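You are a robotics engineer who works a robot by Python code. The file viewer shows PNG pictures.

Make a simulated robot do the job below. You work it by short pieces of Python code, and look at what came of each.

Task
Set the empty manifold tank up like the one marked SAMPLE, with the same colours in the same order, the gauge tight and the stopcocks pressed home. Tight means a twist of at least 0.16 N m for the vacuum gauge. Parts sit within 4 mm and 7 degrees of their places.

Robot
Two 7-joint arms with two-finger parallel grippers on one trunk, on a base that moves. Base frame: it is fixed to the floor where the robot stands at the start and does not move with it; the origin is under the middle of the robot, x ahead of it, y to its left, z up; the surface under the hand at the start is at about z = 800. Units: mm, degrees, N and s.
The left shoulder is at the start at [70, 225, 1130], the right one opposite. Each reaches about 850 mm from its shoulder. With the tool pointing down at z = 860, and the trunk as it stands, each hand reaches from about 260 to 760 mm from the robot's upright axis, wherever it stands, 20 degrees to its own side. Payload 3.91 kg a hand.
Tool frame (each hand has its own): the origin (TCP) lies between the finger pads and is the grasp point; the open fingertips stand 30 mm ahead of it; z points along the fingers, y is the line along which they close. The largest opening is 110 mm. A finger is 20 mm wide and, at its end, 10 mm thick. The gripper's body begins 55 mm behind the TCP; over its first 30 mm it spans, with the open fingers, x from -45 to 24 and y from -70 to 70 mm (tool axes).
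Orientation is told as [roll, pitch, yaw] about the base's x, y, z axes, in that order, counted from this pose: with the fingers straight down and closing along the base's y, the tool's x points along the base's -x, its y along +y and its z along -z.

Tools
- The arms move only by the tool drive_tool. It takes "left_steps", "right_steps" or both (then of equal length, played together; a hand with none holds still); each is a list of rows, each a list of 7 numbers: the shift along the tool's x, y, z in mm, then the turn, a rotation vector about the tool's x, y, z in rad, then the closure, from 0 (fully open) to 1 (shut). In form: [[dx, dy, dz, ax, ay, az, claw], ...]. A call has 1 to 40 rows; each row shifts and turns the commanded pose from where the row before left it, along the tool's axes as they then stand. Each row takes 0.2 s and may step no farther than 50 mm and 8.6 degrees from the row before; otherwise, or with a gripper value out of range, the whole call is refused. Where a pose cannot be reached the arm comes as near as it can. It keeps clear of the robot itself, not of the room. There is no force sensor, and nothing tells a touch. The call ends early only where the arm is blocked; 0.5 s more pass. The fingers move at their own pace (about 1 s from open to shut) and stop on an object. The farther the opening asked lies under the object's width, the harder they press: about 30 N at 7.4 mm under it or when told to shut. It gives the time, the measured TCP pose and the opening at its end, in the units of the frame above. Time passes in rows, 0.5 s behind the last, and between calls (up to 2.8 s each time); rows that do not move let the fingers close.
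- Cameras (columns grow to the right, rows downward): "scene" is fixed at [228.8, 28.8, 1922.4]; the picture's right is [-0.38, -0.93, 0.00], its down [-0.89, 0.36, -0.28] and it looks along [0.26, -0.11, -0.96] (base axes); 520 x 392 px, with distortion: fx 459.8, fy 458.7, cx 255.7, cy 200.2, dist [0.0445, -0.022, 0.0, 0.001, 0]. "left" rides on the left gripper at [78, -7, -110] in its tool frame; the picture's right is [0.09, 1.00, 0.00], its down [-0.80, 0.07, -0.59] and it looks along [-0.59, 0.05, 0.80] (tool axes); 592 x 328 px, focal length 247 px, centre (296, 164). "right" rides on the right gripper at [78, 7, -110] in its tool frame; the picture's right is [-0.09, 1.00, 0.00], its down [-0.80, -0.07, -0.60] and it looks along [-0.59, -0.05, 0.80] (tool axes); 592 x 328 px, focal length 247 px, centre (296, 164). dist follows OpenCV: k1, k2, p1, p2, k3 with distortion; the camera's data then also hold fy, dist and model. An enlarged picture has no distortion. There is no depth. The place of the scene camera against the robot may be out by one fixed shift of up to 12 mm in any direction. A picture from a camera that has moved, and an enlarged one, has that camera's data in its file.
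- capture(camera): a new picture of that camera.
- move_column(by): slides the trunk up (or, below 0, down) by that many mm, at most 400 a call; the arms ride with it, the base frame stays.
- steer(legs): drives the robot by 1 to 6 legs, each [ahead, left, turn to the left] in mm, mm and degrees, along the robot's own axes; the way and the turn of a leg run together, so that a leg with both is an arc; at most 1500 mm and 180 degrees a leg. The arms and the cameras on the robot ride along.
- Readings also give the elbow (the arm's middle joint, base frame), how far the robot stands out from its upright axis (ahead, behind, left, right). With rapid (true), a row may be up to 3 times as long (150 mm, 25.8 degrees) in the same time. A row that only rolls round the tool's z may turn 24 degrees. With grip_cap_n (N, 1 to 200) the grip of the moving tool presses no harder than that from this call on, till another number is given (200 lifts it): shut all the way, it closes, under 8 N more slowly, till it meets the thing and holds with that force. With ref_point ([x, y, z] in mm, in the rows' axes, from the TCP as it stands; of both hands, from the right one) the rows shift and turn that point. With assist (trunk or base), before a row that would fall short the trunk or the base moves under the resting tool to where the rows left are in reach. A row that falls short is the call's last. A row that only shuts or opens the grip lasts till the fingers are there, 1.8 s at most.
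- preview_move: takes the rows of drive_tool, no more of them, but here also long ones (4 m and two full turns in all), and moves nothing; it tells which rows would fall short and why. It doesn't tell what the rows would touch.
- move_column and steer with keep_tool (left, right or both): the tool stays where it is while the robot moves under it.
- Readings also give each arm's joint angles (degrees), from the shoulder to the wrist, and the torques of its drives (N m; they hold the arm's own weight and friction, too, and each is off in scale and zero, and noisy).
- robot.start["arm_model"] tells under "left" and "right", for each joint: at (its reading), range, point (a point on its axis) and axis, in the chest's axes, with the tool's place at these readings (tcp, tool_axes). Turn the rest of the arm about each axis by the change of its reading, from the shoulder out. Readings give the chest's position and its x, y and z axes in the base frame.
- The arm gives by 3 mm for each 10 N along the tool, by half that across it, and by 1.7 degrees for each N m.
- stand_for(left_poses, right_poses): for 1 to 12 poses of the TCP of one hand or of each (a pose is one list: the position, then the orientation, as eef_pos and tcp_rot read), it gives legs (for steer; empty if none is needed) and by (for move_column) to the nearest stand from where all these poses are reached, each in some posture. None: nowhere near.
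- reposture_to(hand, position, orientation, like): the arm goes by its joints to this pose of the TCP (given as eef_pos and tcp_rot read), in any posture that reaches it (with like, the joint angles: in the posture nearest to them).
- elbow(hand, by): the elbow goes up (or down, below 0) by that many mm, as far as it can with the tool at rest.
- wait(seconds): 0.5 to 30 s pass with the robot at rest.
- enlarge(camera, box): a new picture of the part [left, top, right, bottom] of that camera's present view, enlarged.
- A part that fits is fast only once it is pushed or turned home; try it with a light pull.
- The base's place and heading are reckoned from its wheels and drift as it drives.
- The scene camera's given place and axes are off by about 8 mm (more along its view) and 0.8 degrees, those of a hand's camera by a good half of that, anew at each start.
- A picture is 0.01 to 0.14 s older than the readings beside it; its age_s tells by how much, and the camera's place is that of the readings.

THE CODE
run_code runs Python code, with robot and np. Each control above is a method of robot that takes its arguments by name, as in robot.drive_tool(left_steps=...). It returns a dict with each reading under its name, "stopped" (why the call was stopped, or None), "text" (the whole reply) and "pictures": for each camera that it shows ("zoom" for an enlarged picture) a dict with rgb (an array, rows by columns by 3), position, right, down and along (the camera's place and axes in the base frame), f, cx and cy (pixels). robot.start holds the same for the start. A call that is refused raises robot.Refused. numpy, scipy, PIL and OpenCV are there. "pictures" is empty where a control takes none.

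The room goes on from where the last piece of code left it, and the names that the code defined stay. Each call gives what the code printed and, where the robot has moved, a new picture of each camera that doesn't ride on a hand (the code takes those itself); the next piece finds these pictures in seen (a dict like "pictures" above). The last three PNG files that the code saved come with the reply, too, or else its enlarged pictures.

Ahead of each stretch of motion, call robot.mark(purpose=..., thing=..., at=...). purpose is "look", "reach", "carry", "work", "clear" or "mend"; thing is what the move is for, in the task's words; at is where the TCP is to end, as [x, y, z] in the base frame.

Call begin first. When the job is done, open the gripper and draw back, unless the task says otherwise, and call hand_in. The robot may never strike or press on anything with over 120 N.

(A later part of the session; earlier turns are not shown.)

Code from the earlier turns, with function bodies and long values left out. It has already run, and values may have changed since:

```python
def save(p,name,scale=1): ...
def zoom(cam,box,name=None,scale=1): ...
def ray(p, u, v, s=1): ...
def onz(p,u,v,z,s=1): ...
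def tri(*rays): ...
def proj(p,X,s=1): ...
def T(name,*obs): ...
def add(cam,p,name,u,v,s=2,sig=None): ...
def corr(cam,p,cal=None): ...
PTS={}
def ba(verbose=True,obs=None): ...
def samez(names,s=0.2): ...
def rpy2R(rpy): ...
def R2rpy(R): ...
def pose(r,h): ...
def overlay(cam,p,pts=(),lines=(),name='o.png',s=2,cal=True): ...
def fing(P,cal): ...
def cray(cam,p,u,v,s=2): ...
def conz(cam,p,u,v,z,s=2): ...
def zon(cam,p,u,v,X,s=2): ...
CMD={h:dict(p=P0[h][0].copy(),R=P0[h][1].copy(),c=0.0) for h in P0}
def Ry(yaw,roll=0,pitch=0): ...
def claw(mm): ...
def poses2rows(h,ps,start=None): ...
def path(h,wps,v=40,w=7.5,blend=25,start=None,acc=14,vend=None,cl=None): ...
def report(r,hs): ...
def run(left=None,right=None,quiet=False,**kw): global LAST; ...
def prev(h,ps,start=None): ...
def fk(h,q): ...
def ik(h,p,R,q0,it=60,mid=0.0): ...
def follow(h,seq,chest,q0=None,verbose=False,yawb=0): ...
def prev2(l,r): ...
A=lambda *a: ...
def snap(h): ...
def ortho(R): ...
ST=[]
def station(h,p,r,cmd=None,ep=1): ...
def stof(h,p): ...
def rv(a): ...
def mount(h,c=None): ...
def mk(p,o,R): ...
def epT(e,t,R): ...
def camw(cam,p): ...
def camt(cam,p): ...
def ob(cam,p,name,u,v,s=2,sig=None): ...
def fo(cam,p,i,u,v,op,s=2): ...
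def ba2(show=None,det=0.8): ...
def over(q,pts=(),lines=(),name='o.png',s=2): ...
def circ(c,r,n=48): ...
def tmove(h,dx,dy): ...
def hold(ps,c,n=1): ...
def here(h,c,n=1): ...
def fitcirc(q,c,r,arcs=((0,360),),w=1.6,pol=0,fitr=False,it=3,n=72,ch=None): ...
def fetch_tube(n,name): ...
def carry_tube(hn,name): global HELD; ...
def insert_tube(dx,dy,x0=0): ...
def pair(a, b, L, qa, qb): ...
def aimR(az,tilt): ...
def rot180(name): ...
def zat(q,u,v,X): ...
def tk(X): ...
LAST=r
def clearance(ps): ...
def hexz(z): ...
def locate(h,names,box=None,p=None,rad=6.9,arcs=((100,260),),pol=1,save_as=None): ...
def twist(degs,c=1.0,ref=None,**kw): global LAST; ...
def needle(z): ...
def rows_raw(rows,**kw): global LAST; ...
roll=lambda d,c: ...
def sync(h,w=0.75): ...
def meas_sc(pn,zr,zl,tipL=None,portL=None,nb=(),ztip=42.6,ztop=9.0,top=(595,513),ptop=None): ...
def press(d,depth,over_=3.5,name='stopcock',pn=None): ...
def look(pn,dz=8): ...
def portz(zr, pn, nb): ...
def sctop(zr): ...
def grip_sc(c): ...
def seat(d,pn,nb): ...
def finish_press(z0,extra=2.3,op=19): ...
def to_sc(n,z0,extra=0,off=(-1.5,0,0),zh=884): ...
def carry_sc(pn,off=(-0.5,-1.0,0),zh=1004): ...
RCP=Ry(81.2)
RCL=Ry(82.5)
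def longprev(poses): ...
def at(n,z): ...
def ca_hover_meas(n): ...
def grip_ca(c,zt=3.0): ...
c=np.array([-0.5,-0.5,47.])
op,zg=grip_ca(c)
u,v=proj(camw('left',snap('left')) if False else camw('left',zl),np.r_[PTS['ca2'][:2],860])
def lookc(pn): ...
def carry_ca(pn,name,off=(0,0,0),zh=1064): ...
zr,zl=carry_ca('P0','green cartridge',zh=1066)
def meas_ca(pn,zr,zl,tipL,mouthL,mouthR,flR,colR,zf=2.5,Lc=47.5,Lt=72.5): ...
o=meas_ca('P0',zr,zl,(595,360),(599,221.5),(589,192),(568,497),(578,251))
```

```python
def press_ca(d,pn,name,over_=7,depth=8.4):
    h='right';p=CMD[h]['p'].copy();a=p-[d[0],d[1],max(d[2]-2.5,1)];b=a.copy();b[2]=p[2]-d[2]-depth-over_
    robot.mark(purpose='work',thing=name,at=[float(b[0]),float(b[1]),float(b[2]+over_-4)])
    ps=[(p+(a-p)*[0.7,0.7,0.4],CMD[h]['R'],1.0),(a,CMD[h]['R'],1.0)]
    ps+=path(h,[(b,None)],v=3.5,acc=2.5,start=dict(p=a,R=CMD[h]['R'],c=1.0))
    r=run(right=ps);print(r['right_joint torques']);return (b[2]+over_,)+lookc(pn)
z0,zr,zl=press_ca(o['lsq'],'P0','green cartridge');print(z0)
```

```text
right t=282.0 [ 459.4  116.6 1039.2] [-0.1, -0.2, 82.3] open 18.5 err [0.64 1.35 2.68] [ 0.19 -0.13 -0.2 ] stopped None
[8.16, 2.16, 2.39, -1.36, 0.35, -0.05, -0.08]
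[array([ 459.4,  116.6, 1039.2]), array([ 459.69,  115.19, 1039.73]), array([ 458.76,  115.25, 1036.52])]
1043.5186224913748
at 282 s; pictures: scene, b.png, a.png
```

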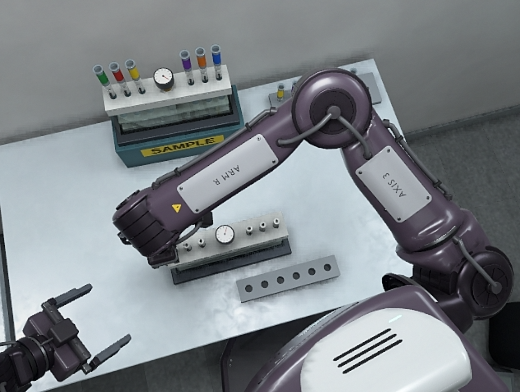

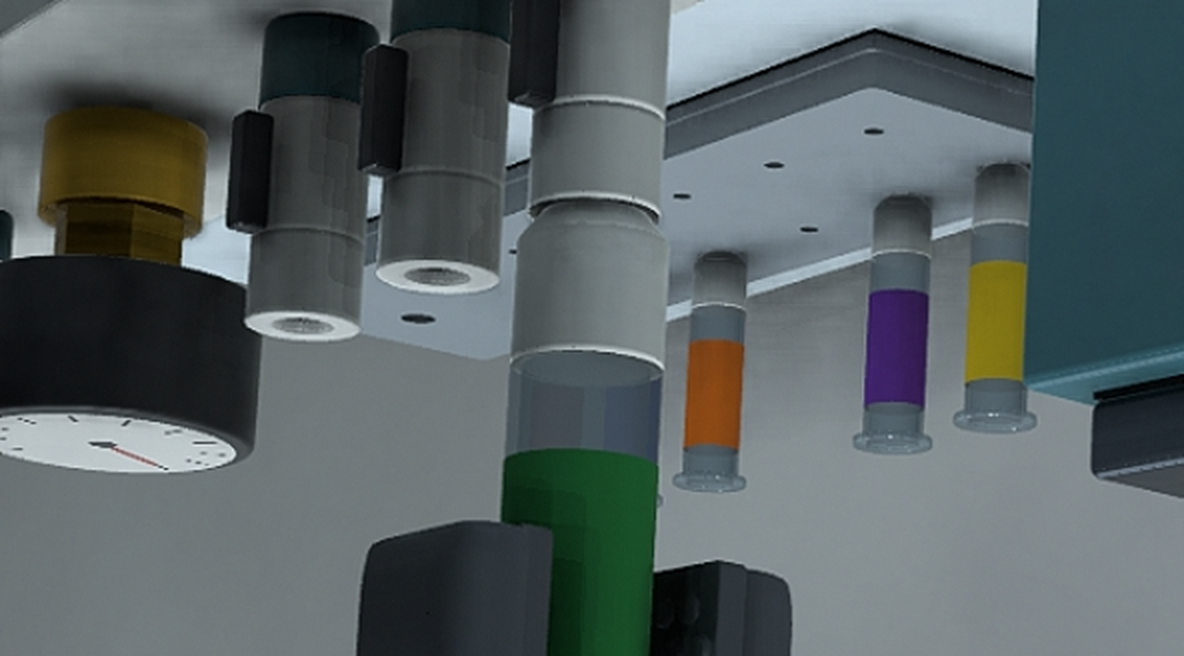

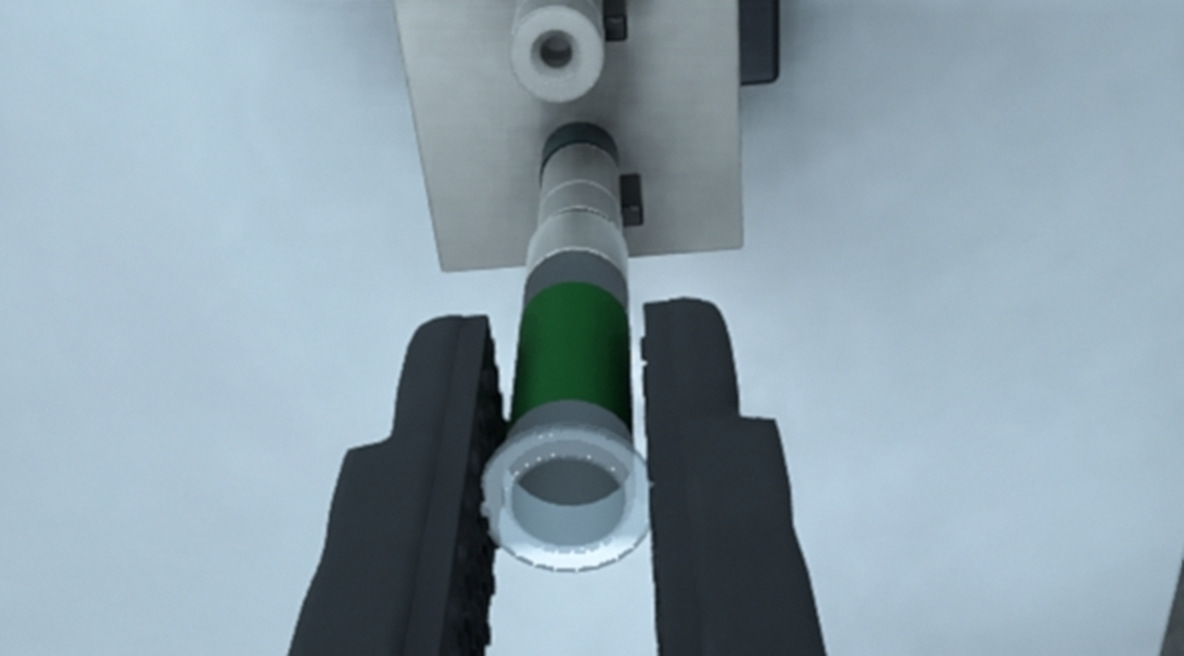

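```python
pl=snap('left');u,v=proj(camw('left',pl),np.r_[PTS['P0'][:2],968]);print(u,v)
zoom('left',[int(u)-25,int(v)-17,int(u)+25,int(v)+13],'b.png',2)
robot.capture(camera='scene')
zoom('scene',[85,35,245,135],'a.png',2);
```

```text
315.7318355680957 120.05967109686799
at 282 s; pictures: b.png, a.png
```

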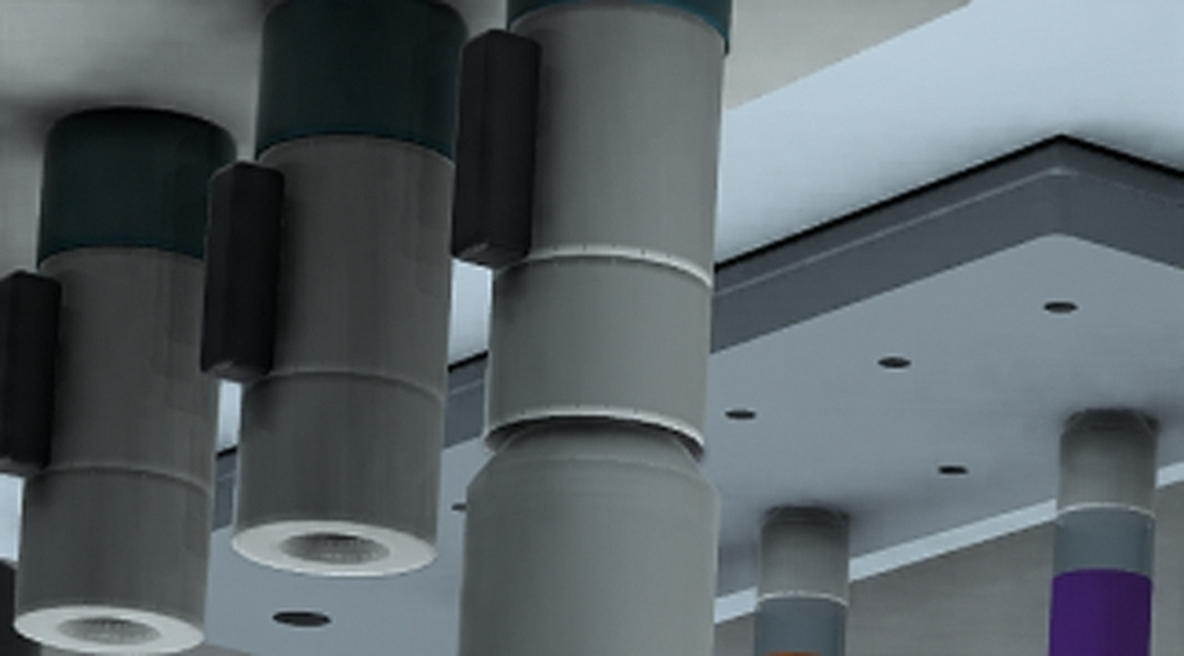

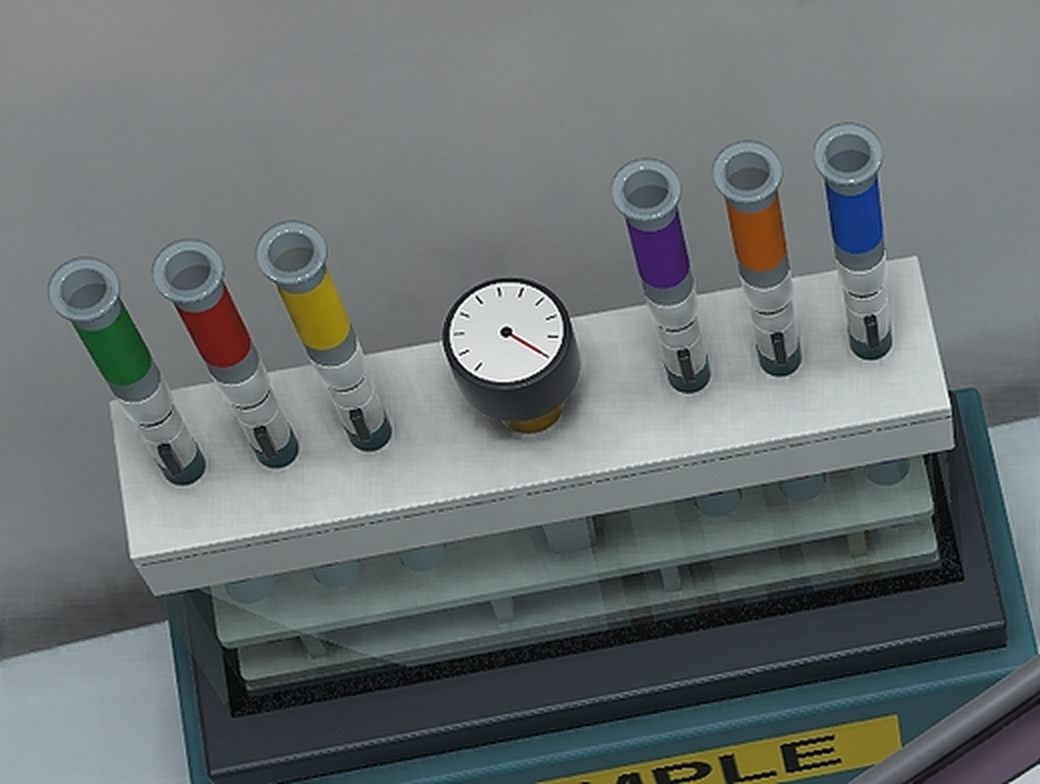

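```python
def release_ca(z0,op=36):
    h='right';p=CMD[h]['p'].copy();R=CMD[h]['R'];b=p.copy();b[2]=z0-2.3
    return run(right=[((p+b)/2,R,1.0),(b,R,claw(op)),(b,R,claw(op))])
def to_ca(n,z0,old,name,off=(0,0,0)):
    h='right';p=CMD[h]['p'].copy();tg=np.r_[PTS[n][:2],928.]+off
    st=dict(p=np.r_[p[:2],z0-2.3],R=CMD[h]['R'],c=claw(36))
    ps=path(h,[([p[0],p[1],1098],None),([560,-215 if tg[1]>-350 else -250,1050],None),([tg[0],tg[1],965],RCP),(tg,None)],v=42,blend=28,acc=11,start=st)
    print(len(ps),clearance(ps))
    if min(clearance(ps))<22: return None,None
    robot.mark(purpose='clear',thing=old,at=[float(p[0]),float(p[1]),1085.])
    r=release_ca(z0)
    if r['right_opening']<30: print('not open');return None,None
    robot.mark(purpose='reach',thing=name,at=[float(tg[0]),float(tg[1]),881.])
    t=prev(h,ps);print(t)
    if 'every row' not in t: return None,None
    run(right=ps);c,z=ca_hover_meas(n)
    snap('left');zoom('left',[215,95,375,185],'b.png',2)
    return c,z
c,z=to_ca('ca5',z0,'green cartridge','red cartridge')
```

```text
22 (111, 35)
right t=283.4 [ 459.3  116.1 1035.8] [-0.1, 0.3, 82.4] open 35.5 err [ 0.54  0.85 -5.42] [-0.31 -0.06 -0.1 ] stopped None
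every row is in reach
right t=288.9 [ 738.3 -458.4  924.7] [-0.1, 0.0, 81.0] open 35.5 err [-0.48 -0.93 -3.3 ] [-0.02 -0.1  -0.2 ] stopped None
[array([ 738.3, -458.4,  924.7]), array([ 738.43, -458.4 ,  926.41]), array([ 738.78, -457.47,  928.  ])]
pred [-0.97 -0.22 46.26] fit [-1.09 -0.3  46.26] 0.2415770047533785 free r [-0.81 -0.18 46.26] 9.966039709221654 0.10022133800401445
at 289 s; pictures: scene, a.png, b.png
```

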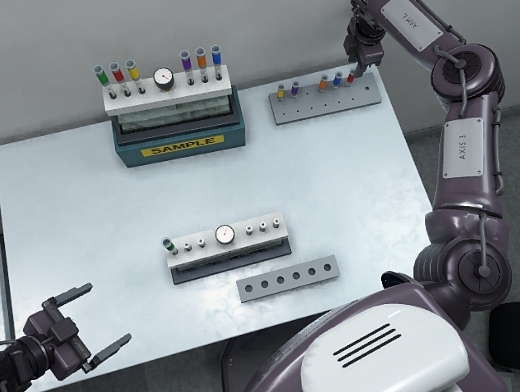

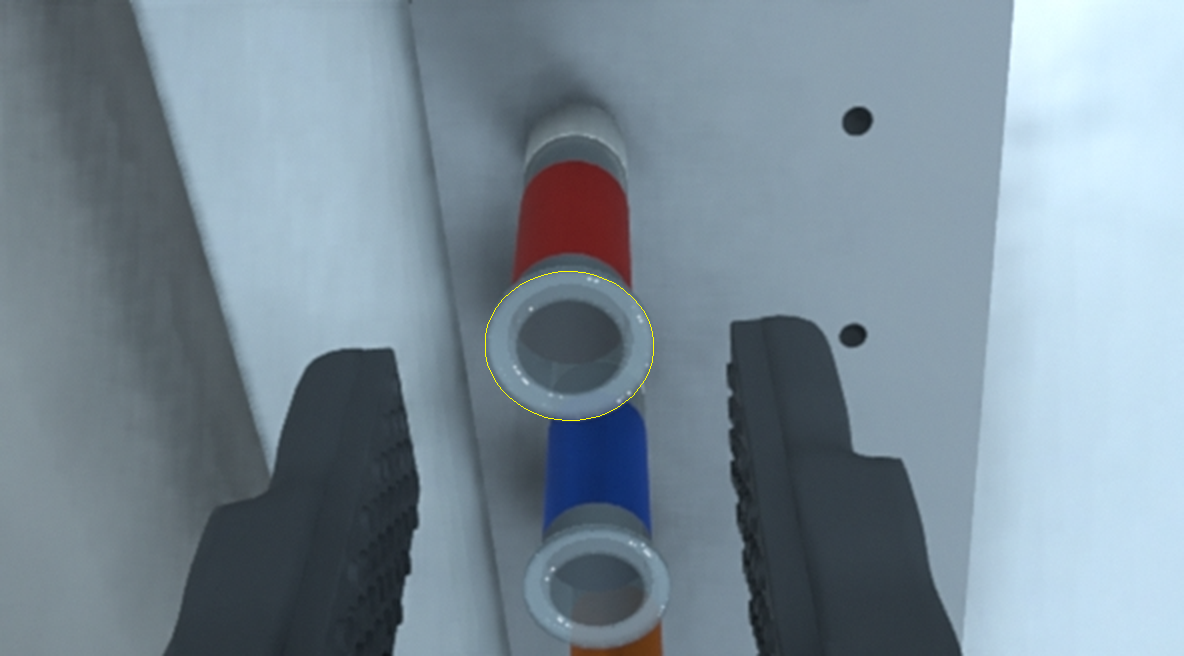

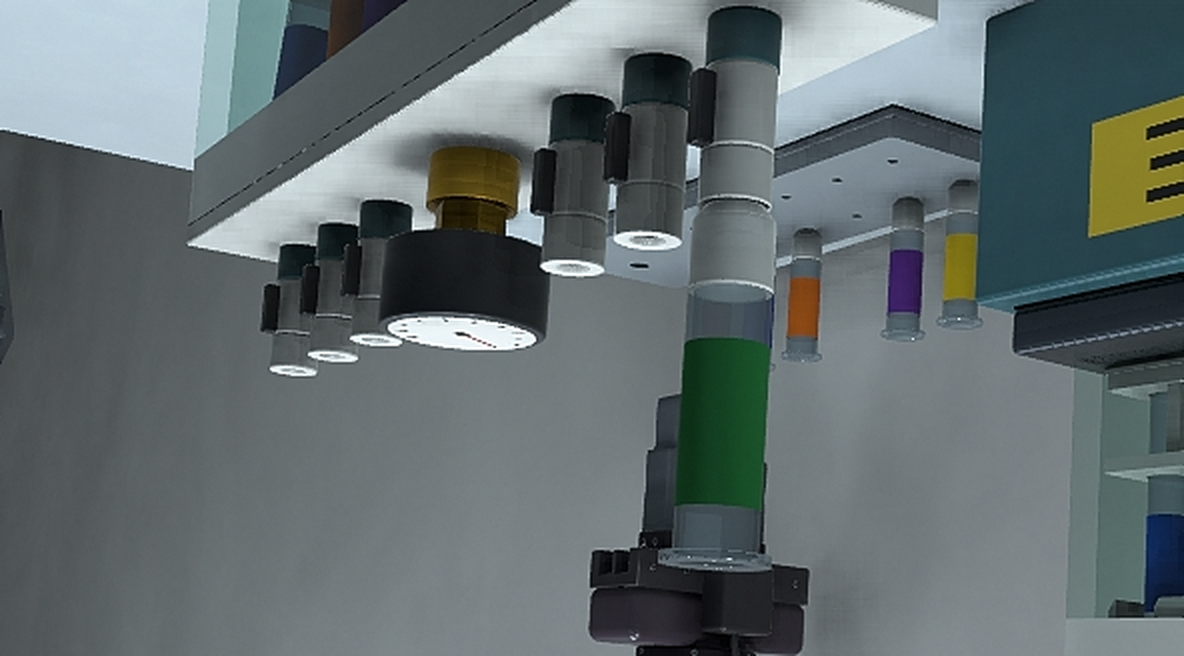

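```python
op,zg=grip_ca(np.array([-0.9,-0.2,46.3]));print(op)
if 17<op<21: zr,zl=carry_ca('P1','red cartridge',off=(-0.8,0.8,0),zh=1064)
```

```text
right t=290.9 [ 737.7 -457.1  882.3] [0.1, 0.0, 81.1] open 18.7 err [-1.46 -0.48 -2.4 ] [ 0.02  0.1  -0.1 ] stopped None
[array([ 737.7, -457.1,  882.3]), array([ 739.28, -457.35,  883.14]), array([ 739.16, -456.62,  884.7 ])] [18.22, 1.19, 3.79, -3.87, 0.03, 0.02, -0.04]
18.7
23 every row is in reach (113, 34)
right t=296.5 [ 454.9   87.4 1059. ] [-0.2, 0.0, 82.7] open 18.7 err [-0.1   2.14 -5.  ] [-0.03 -0.2   0.2 ] stopped None
[14.77, 4.5, 6.93, -3.95, 0.03, 0.12, -0.09]
[array([ 454.9,   87.4, 1059. ]), array([ 456.48,   86.95, 1060.06]), array([ 455.  ,   85.26, 1064.  ])]
at 297 s; pictures: scene, b.png, a.png
```

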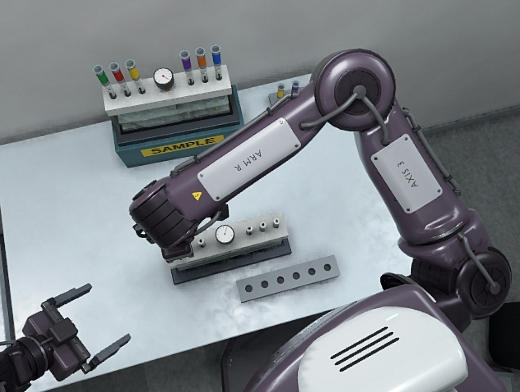

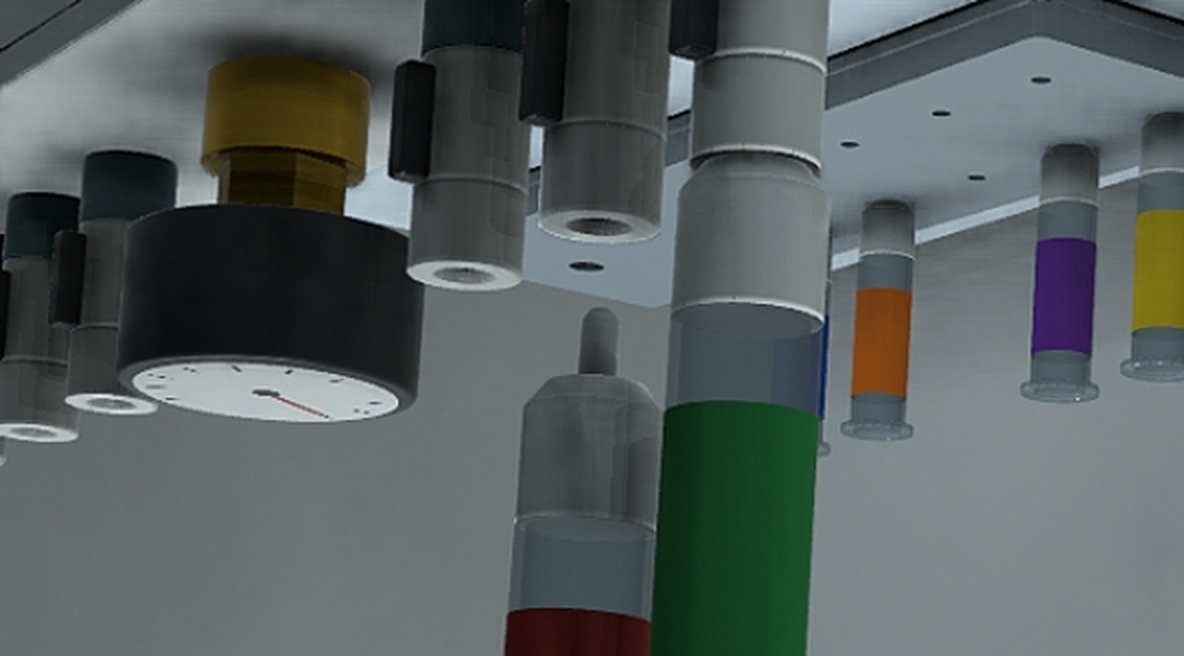

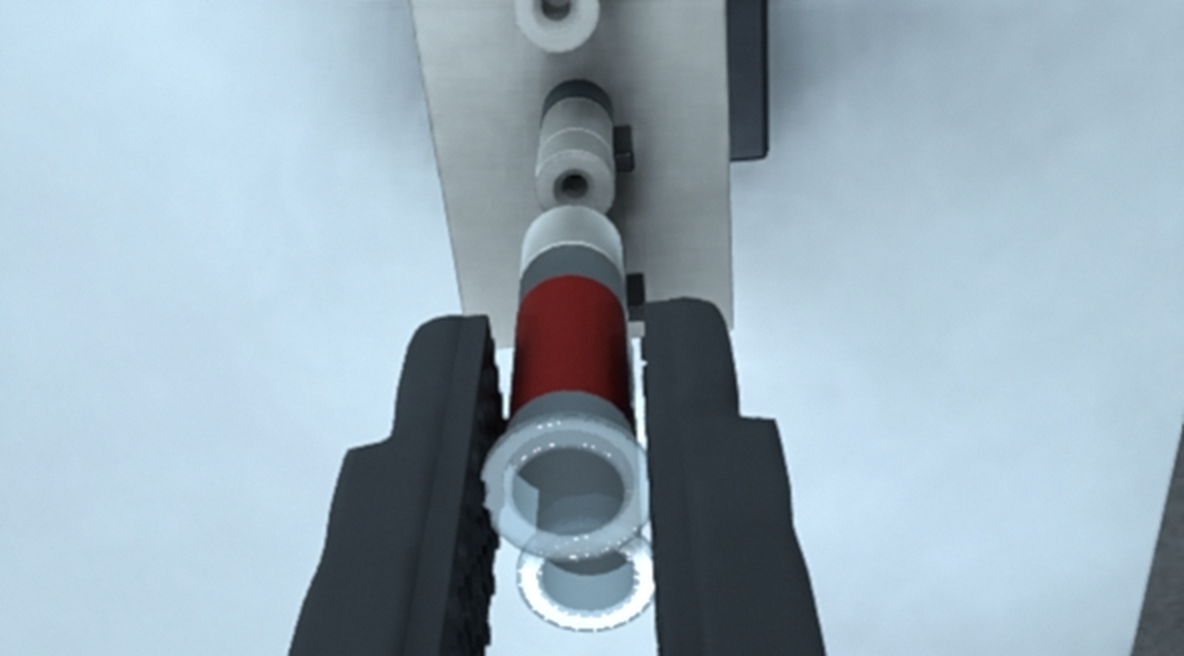

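```python
o=meas_ca('P1',zr,zl,(600.5,310),(600,225.5),(574,185),(568,486),(571,243),zf=3.8)
```

```text
flange [-0.14 -0.41  3.8 ] 0.19899613761174262
collar [ 0.78 -0.35 51.3 ] 0.04989696233400798 click [ 1.03  0.27 51.3 ]
tilt [1.11 0.07] tip [ 1.26 -0.32 76.3 ]
mouth px [575.32 187.06] 0.1687871128512315
zp 86.03866276529374 readings 87.53378601523626 
right [0.2  0.86 9.74] left+y [0.23 1.11 9.78] lsq [0.25 0.98 9.74]
at 297 s; pictures: a.png
```

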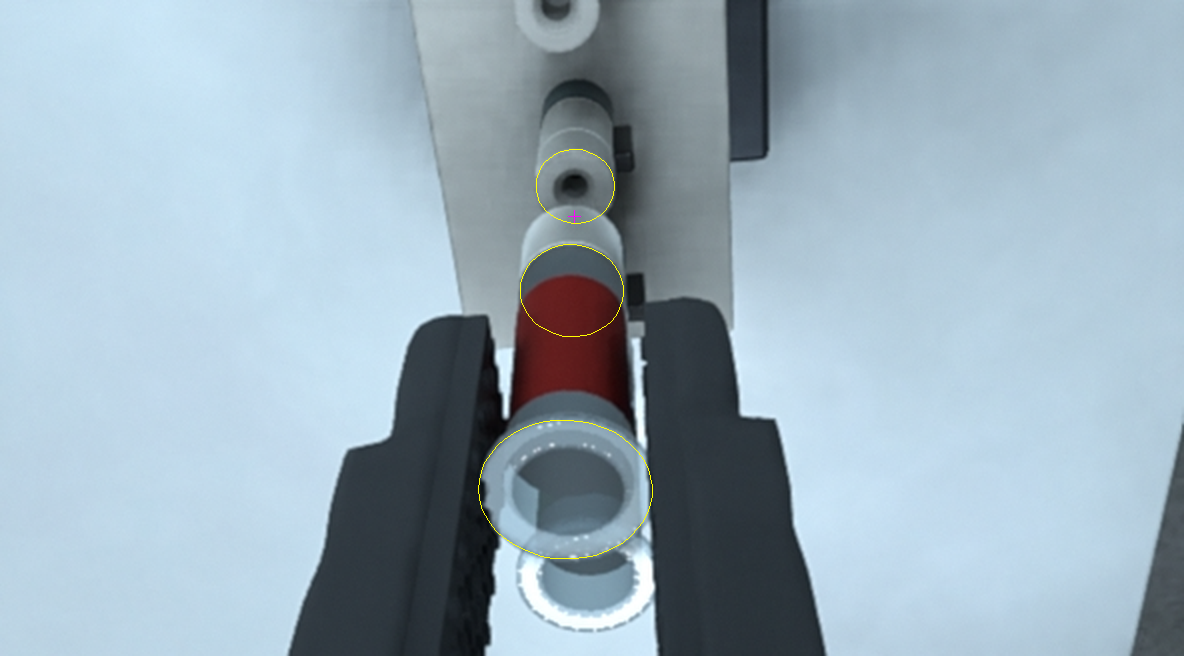

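```python
z0,zr,zl=press_ca(o['lsq'],'P1','red cartridge');print(z0)
```

```text
right t=298.3 [ 456.6   85.8 1040.5] [0.0, -0.1, 82.6] open 18.7 err [1.84 1.52 1.64] [ 0.1  -0.01  0.1 ] stopped None
[9.37, 1.73, 2.47, -1.77, -0.14, -0.15, -0.11]
[array([ 456.6,   85.8, 1040.5]), array([ 455.67,   85.7 , 1042.08]), array([ 454.76,   84.28, 1038.86])]
1045.861337234706
at 298 s; pictures: scene, b.png, a.png
```

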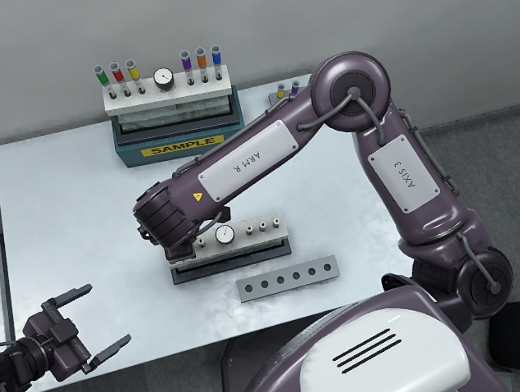

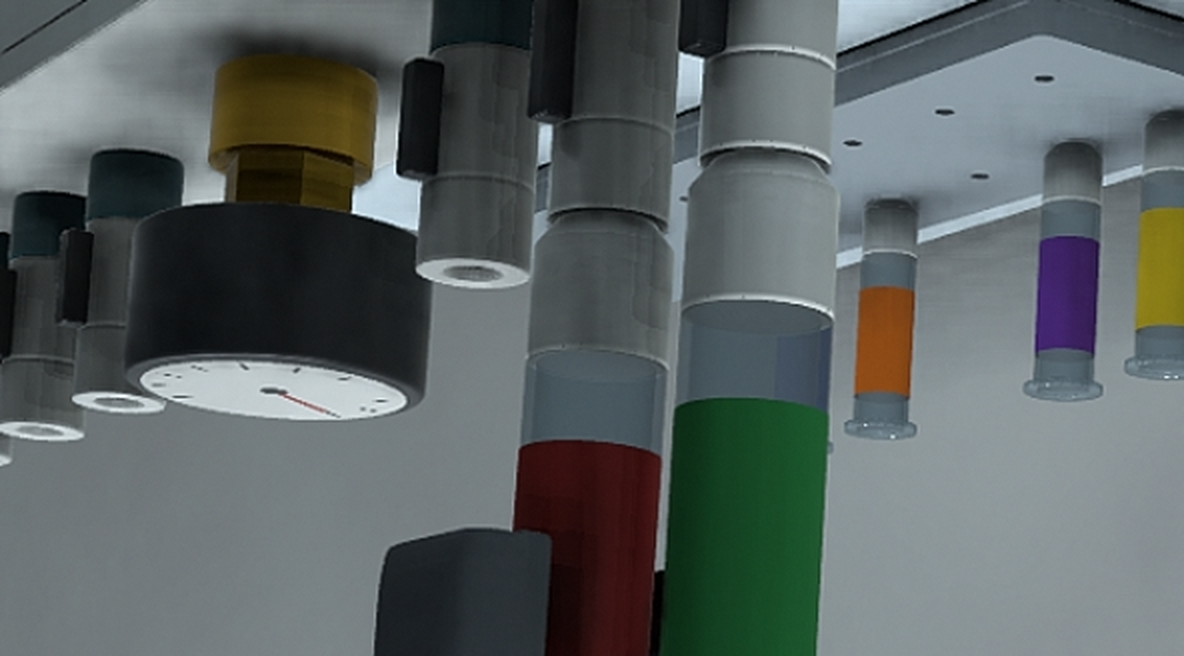

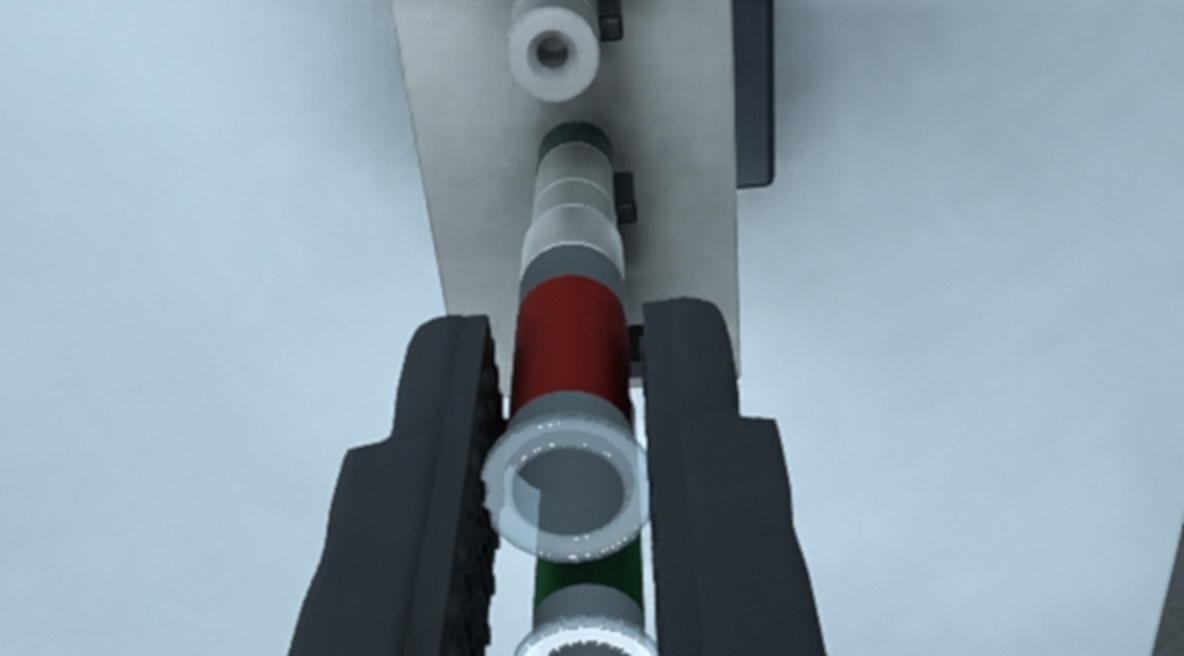

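```python
c,z=to_ca('ca0',z0,'red cartridge','yellow cartridge')
```

```text
19 (75, 29)
right t=299.4 [ 454.9   85.1 1037.9] [0.1, 0.0, 82.6] open 35.5 err [ 0.14  0.82 -5.66] [0.01 0.1  0.1 ] stopped None
every row is in reach
right t=304.2 [ 769.9 -269.3  924.3] [0.0, 0.2, 81.2] open 35.5 err [ 2.    0.57 -3.7 ] [-0.2   0.03 -0.  ] stopped None
[array([ 769.9, -269.3,  924.3]), array([ 769.95, -269.81,  925.73]), array([ 767.9 , -269.87,  928.  ])]
pred [ 0.46  1.95 45.72] fit [-0.3   0.45 45.72] 0.08023529157123921 free r [-0.32  0.45 45.72] 10.252877196585 0.06780653646983303
at 304 s; pictures: scene, a.png, b.png
```

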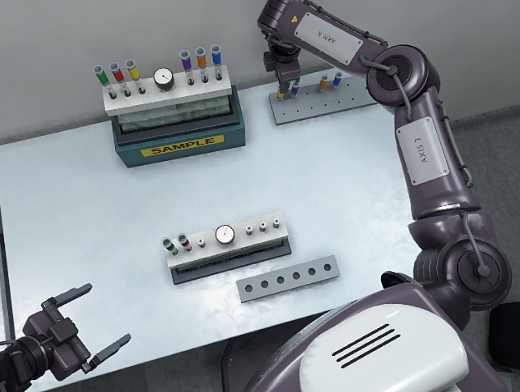

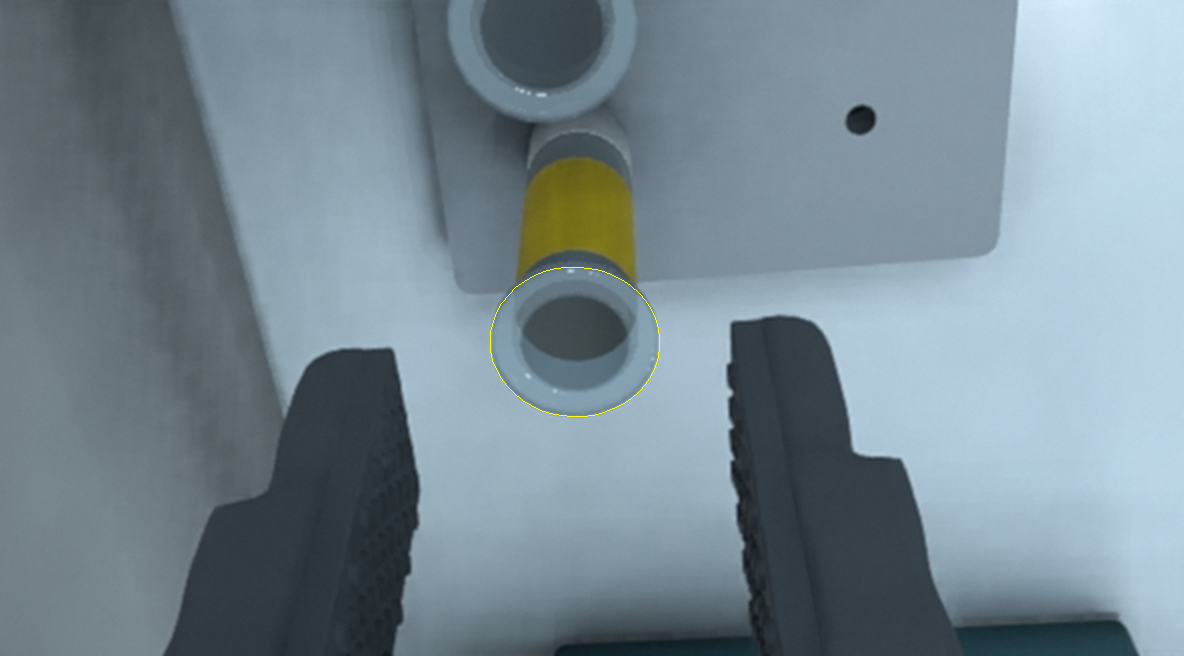

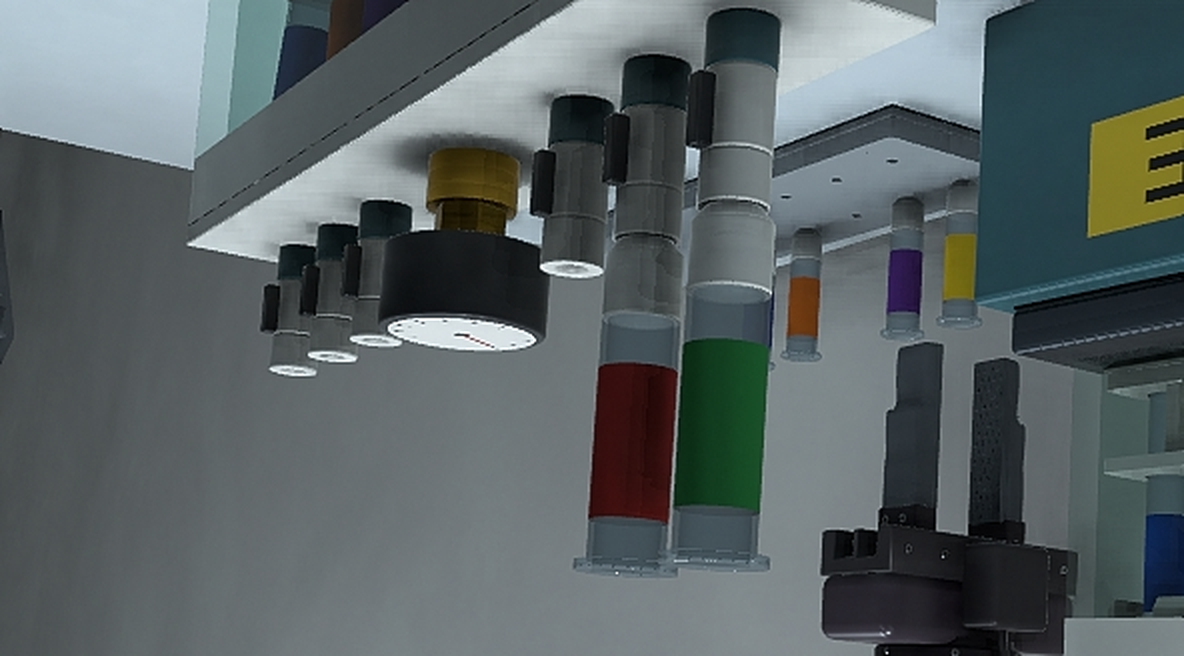

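```python
op,zg=grip_ca(np.array([-0.3,0.45,45.7]));print(op)
if 17<op<21: zr,zl=carry_ca('P2','yellow cartridge',off=(-0.8,0.3,0),zh=1064)
```

```text
right t=306.5 [ 768.2 -268.3  882.6] [0.1, 0.3, 81.2] open 18.8 err [ 0.73  1.36 -2.7 ] [-0.28  0.14 -0.  ] stopped None
[array([ 768.2, -268.3,  882.6]), array([ 769.8 , -269.65,  883.23]), array([ 767.47, -269.66,  885.3 ])] [21.39, 0.86, 4.18, -4.19, 0.03, 0.06, -0.05]
18.8
20 every row is in reach (68, 29)
right t=311.5 [ 452.    59.2 1058.8] [-0.2, 0.3, 82.1] open 18.8 err [ 0.86  3.96 -5.2 ] [-0.32 -0.16 -0.4 ] stopped None
[14.45, 3.48, 6.93, -3.69, 0.06, 0.03, -0.07]
[array([ 452. ,   59.2, 1058.8]), array([ 453.23,   57.69, 1059.1 ]), array([ 451.14,   55.24, 1064.  ])]
at 312 s; pictures: scene, b.png, a.png
```

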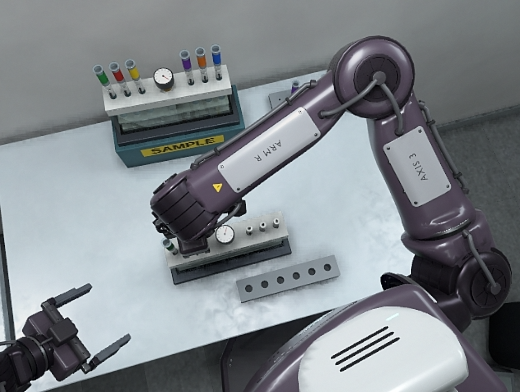

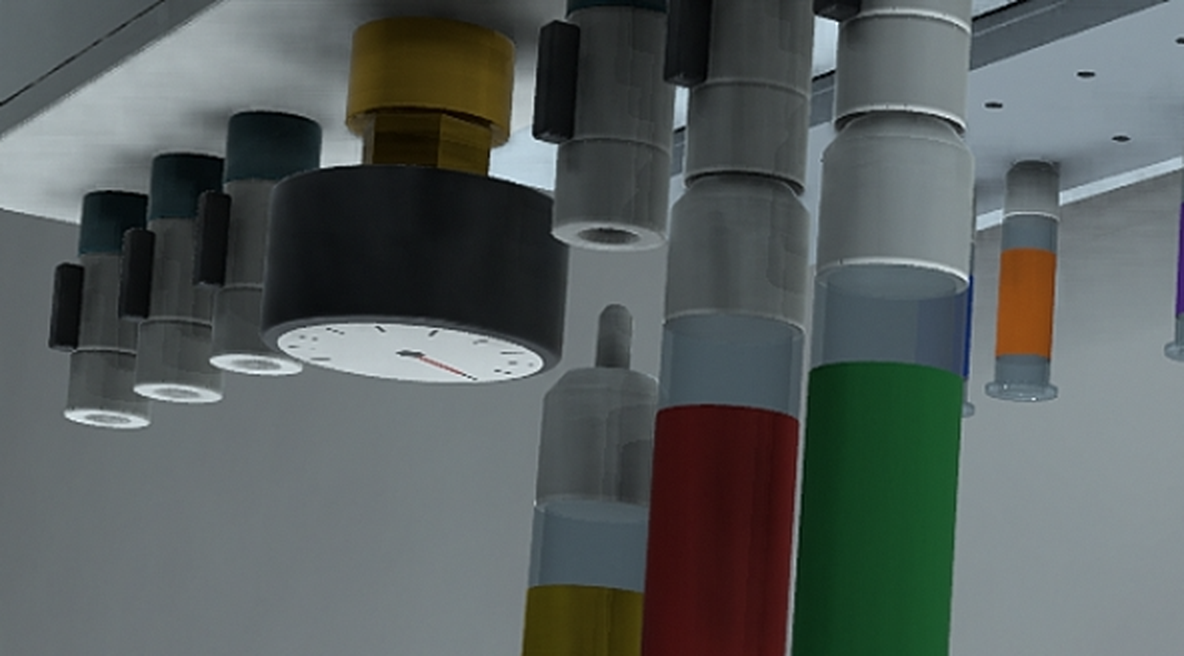

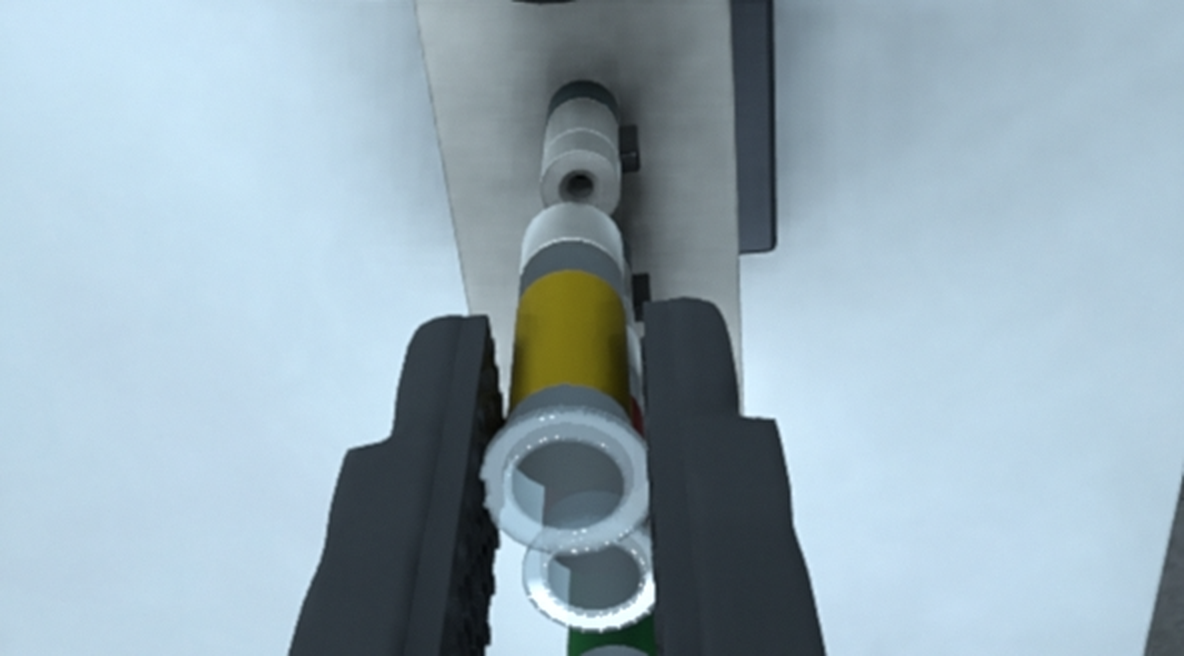

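```python
o=meas_ca('P2',zr,zl,(616,307),(608,235.5),(580,186),(566,479),(571,238),zf=4.3)
```

```text
flange [ 0.6  -0.18  4.3 ] 0.2241359638861251
collar [ 1.15 -0.37 51.8 ] 0.054232720598522466 click [ 1.57  0.32 51.8 ]
tilt [ 0.66 -0.23] tip [ 1.43 -0.47 76.8 ]
mouth px [580.94 187.45] 0.10528161596805985
zp 85.38551529852836 readings 86.96617527923776 
right [1.32 0.71 8.58] left+y [1.33 0.78 8.6 ] lsq [1.33 0.74 8.59]
at 312 s; pictures: a.png
```

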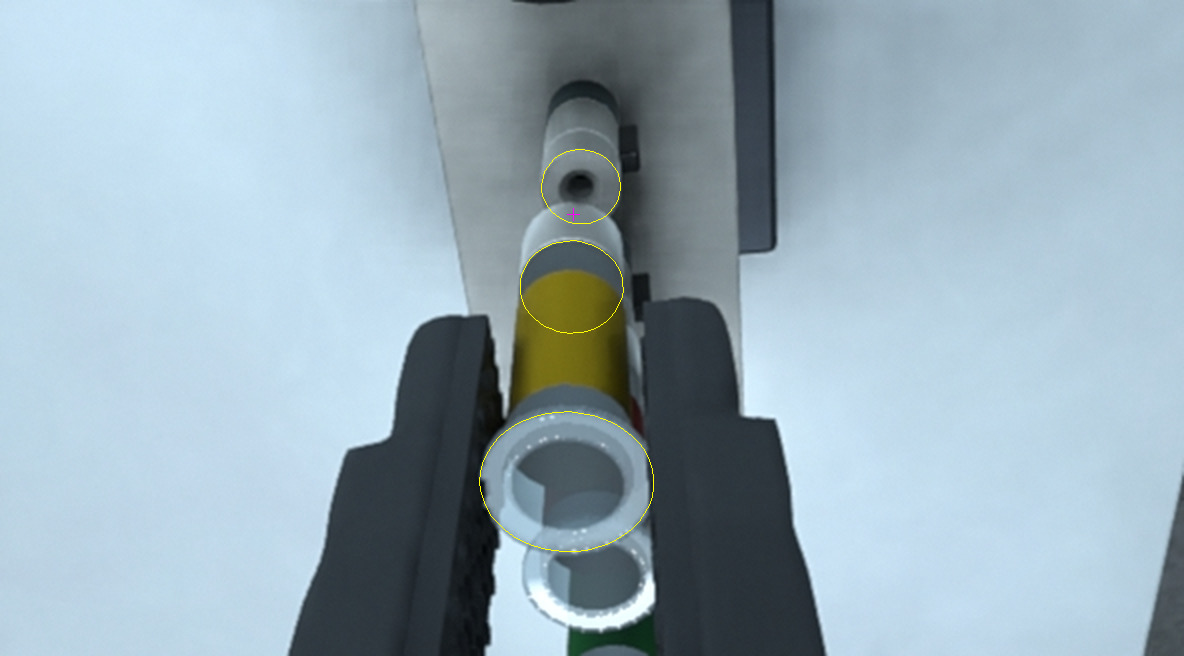

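```python
z0,zr,zl=press_ca(o['lsq'],'P2','yellow cartridge');print(z0)
```

```text
right t=313.3 [ 449.1   56.  1042.5] [-0.3, 0.1, 82.4] open 18.8 err [-0.71  1.5   2.49] [-0.14 -0.28 -0.1 ] stopped None
[9.42, 0.53, 2.73, -1.62, 0.26, -0.14, -0.12]
[array([ 449.1,   56. , 1042.5]), array([ 450.82,   55.69, 1042.05]), array([ 449.81,   54.5 , 1040.01])]
1047.0144847014715
at 313 s; pictures: scene, b.png, a.png
```

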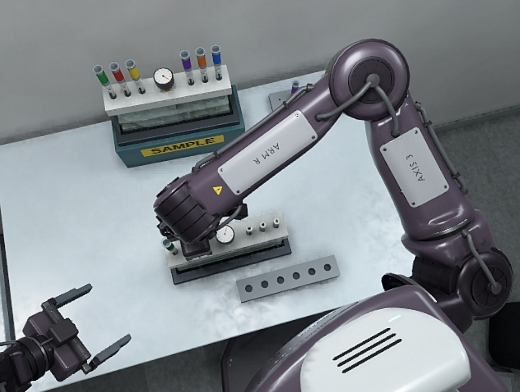

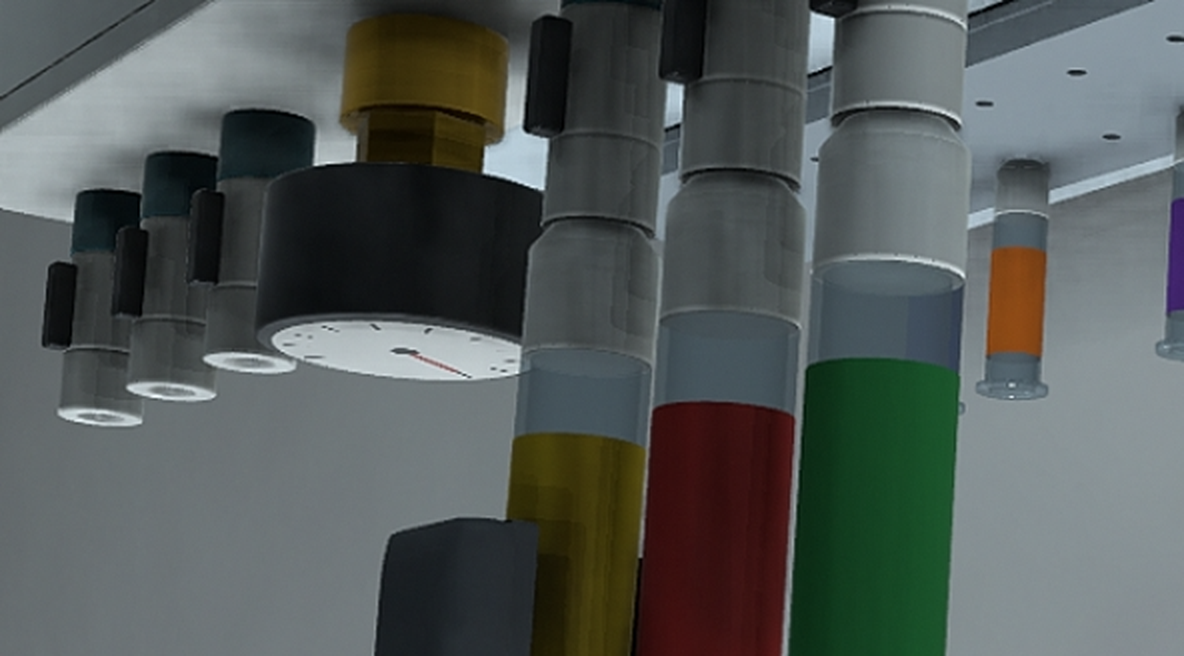

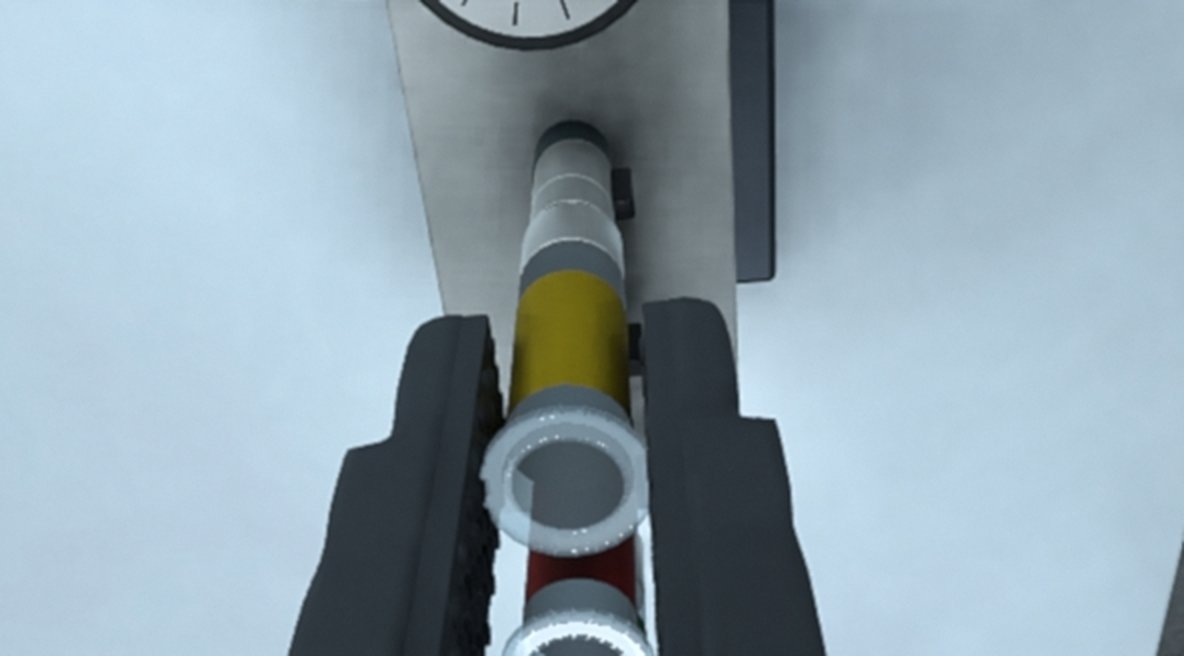

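```python
c,z=to_ca('ca1',z0,'yellow cartridge','purple cartridge')
```

```text
19 (90, 30)
right t=314.5 [ 450.6   55.9 1038.5] [-0.2, 0.2, 82.5] open 35.6 err [ 0.79  1.4  -6.21] [-0.22 -0.17  0.  ] stopped None
every row is in reach
right t=319.5 [ 762.5 -306.6  924.6] [-0.2, 0.4, 81.3] open 35.6 err [ 0.18  0.79 -3.4 ] [-0.43 -0.14  0.1 ] stopped None
[array([ 762.5, -306.6,  924.6]), array([ 763.52, -307.81,  925.42]), array([ 762.32, -307.39,  928.  ])]
pred [-0.01  0.82 45.71] fit [-1.04  1.15 45.71] 0.3574740411489703 free r [-1.04  0.66 45.71] 9.84961035233046 0.05609627866317357
at 319 s; pictures: scene, a.png, b.png
```

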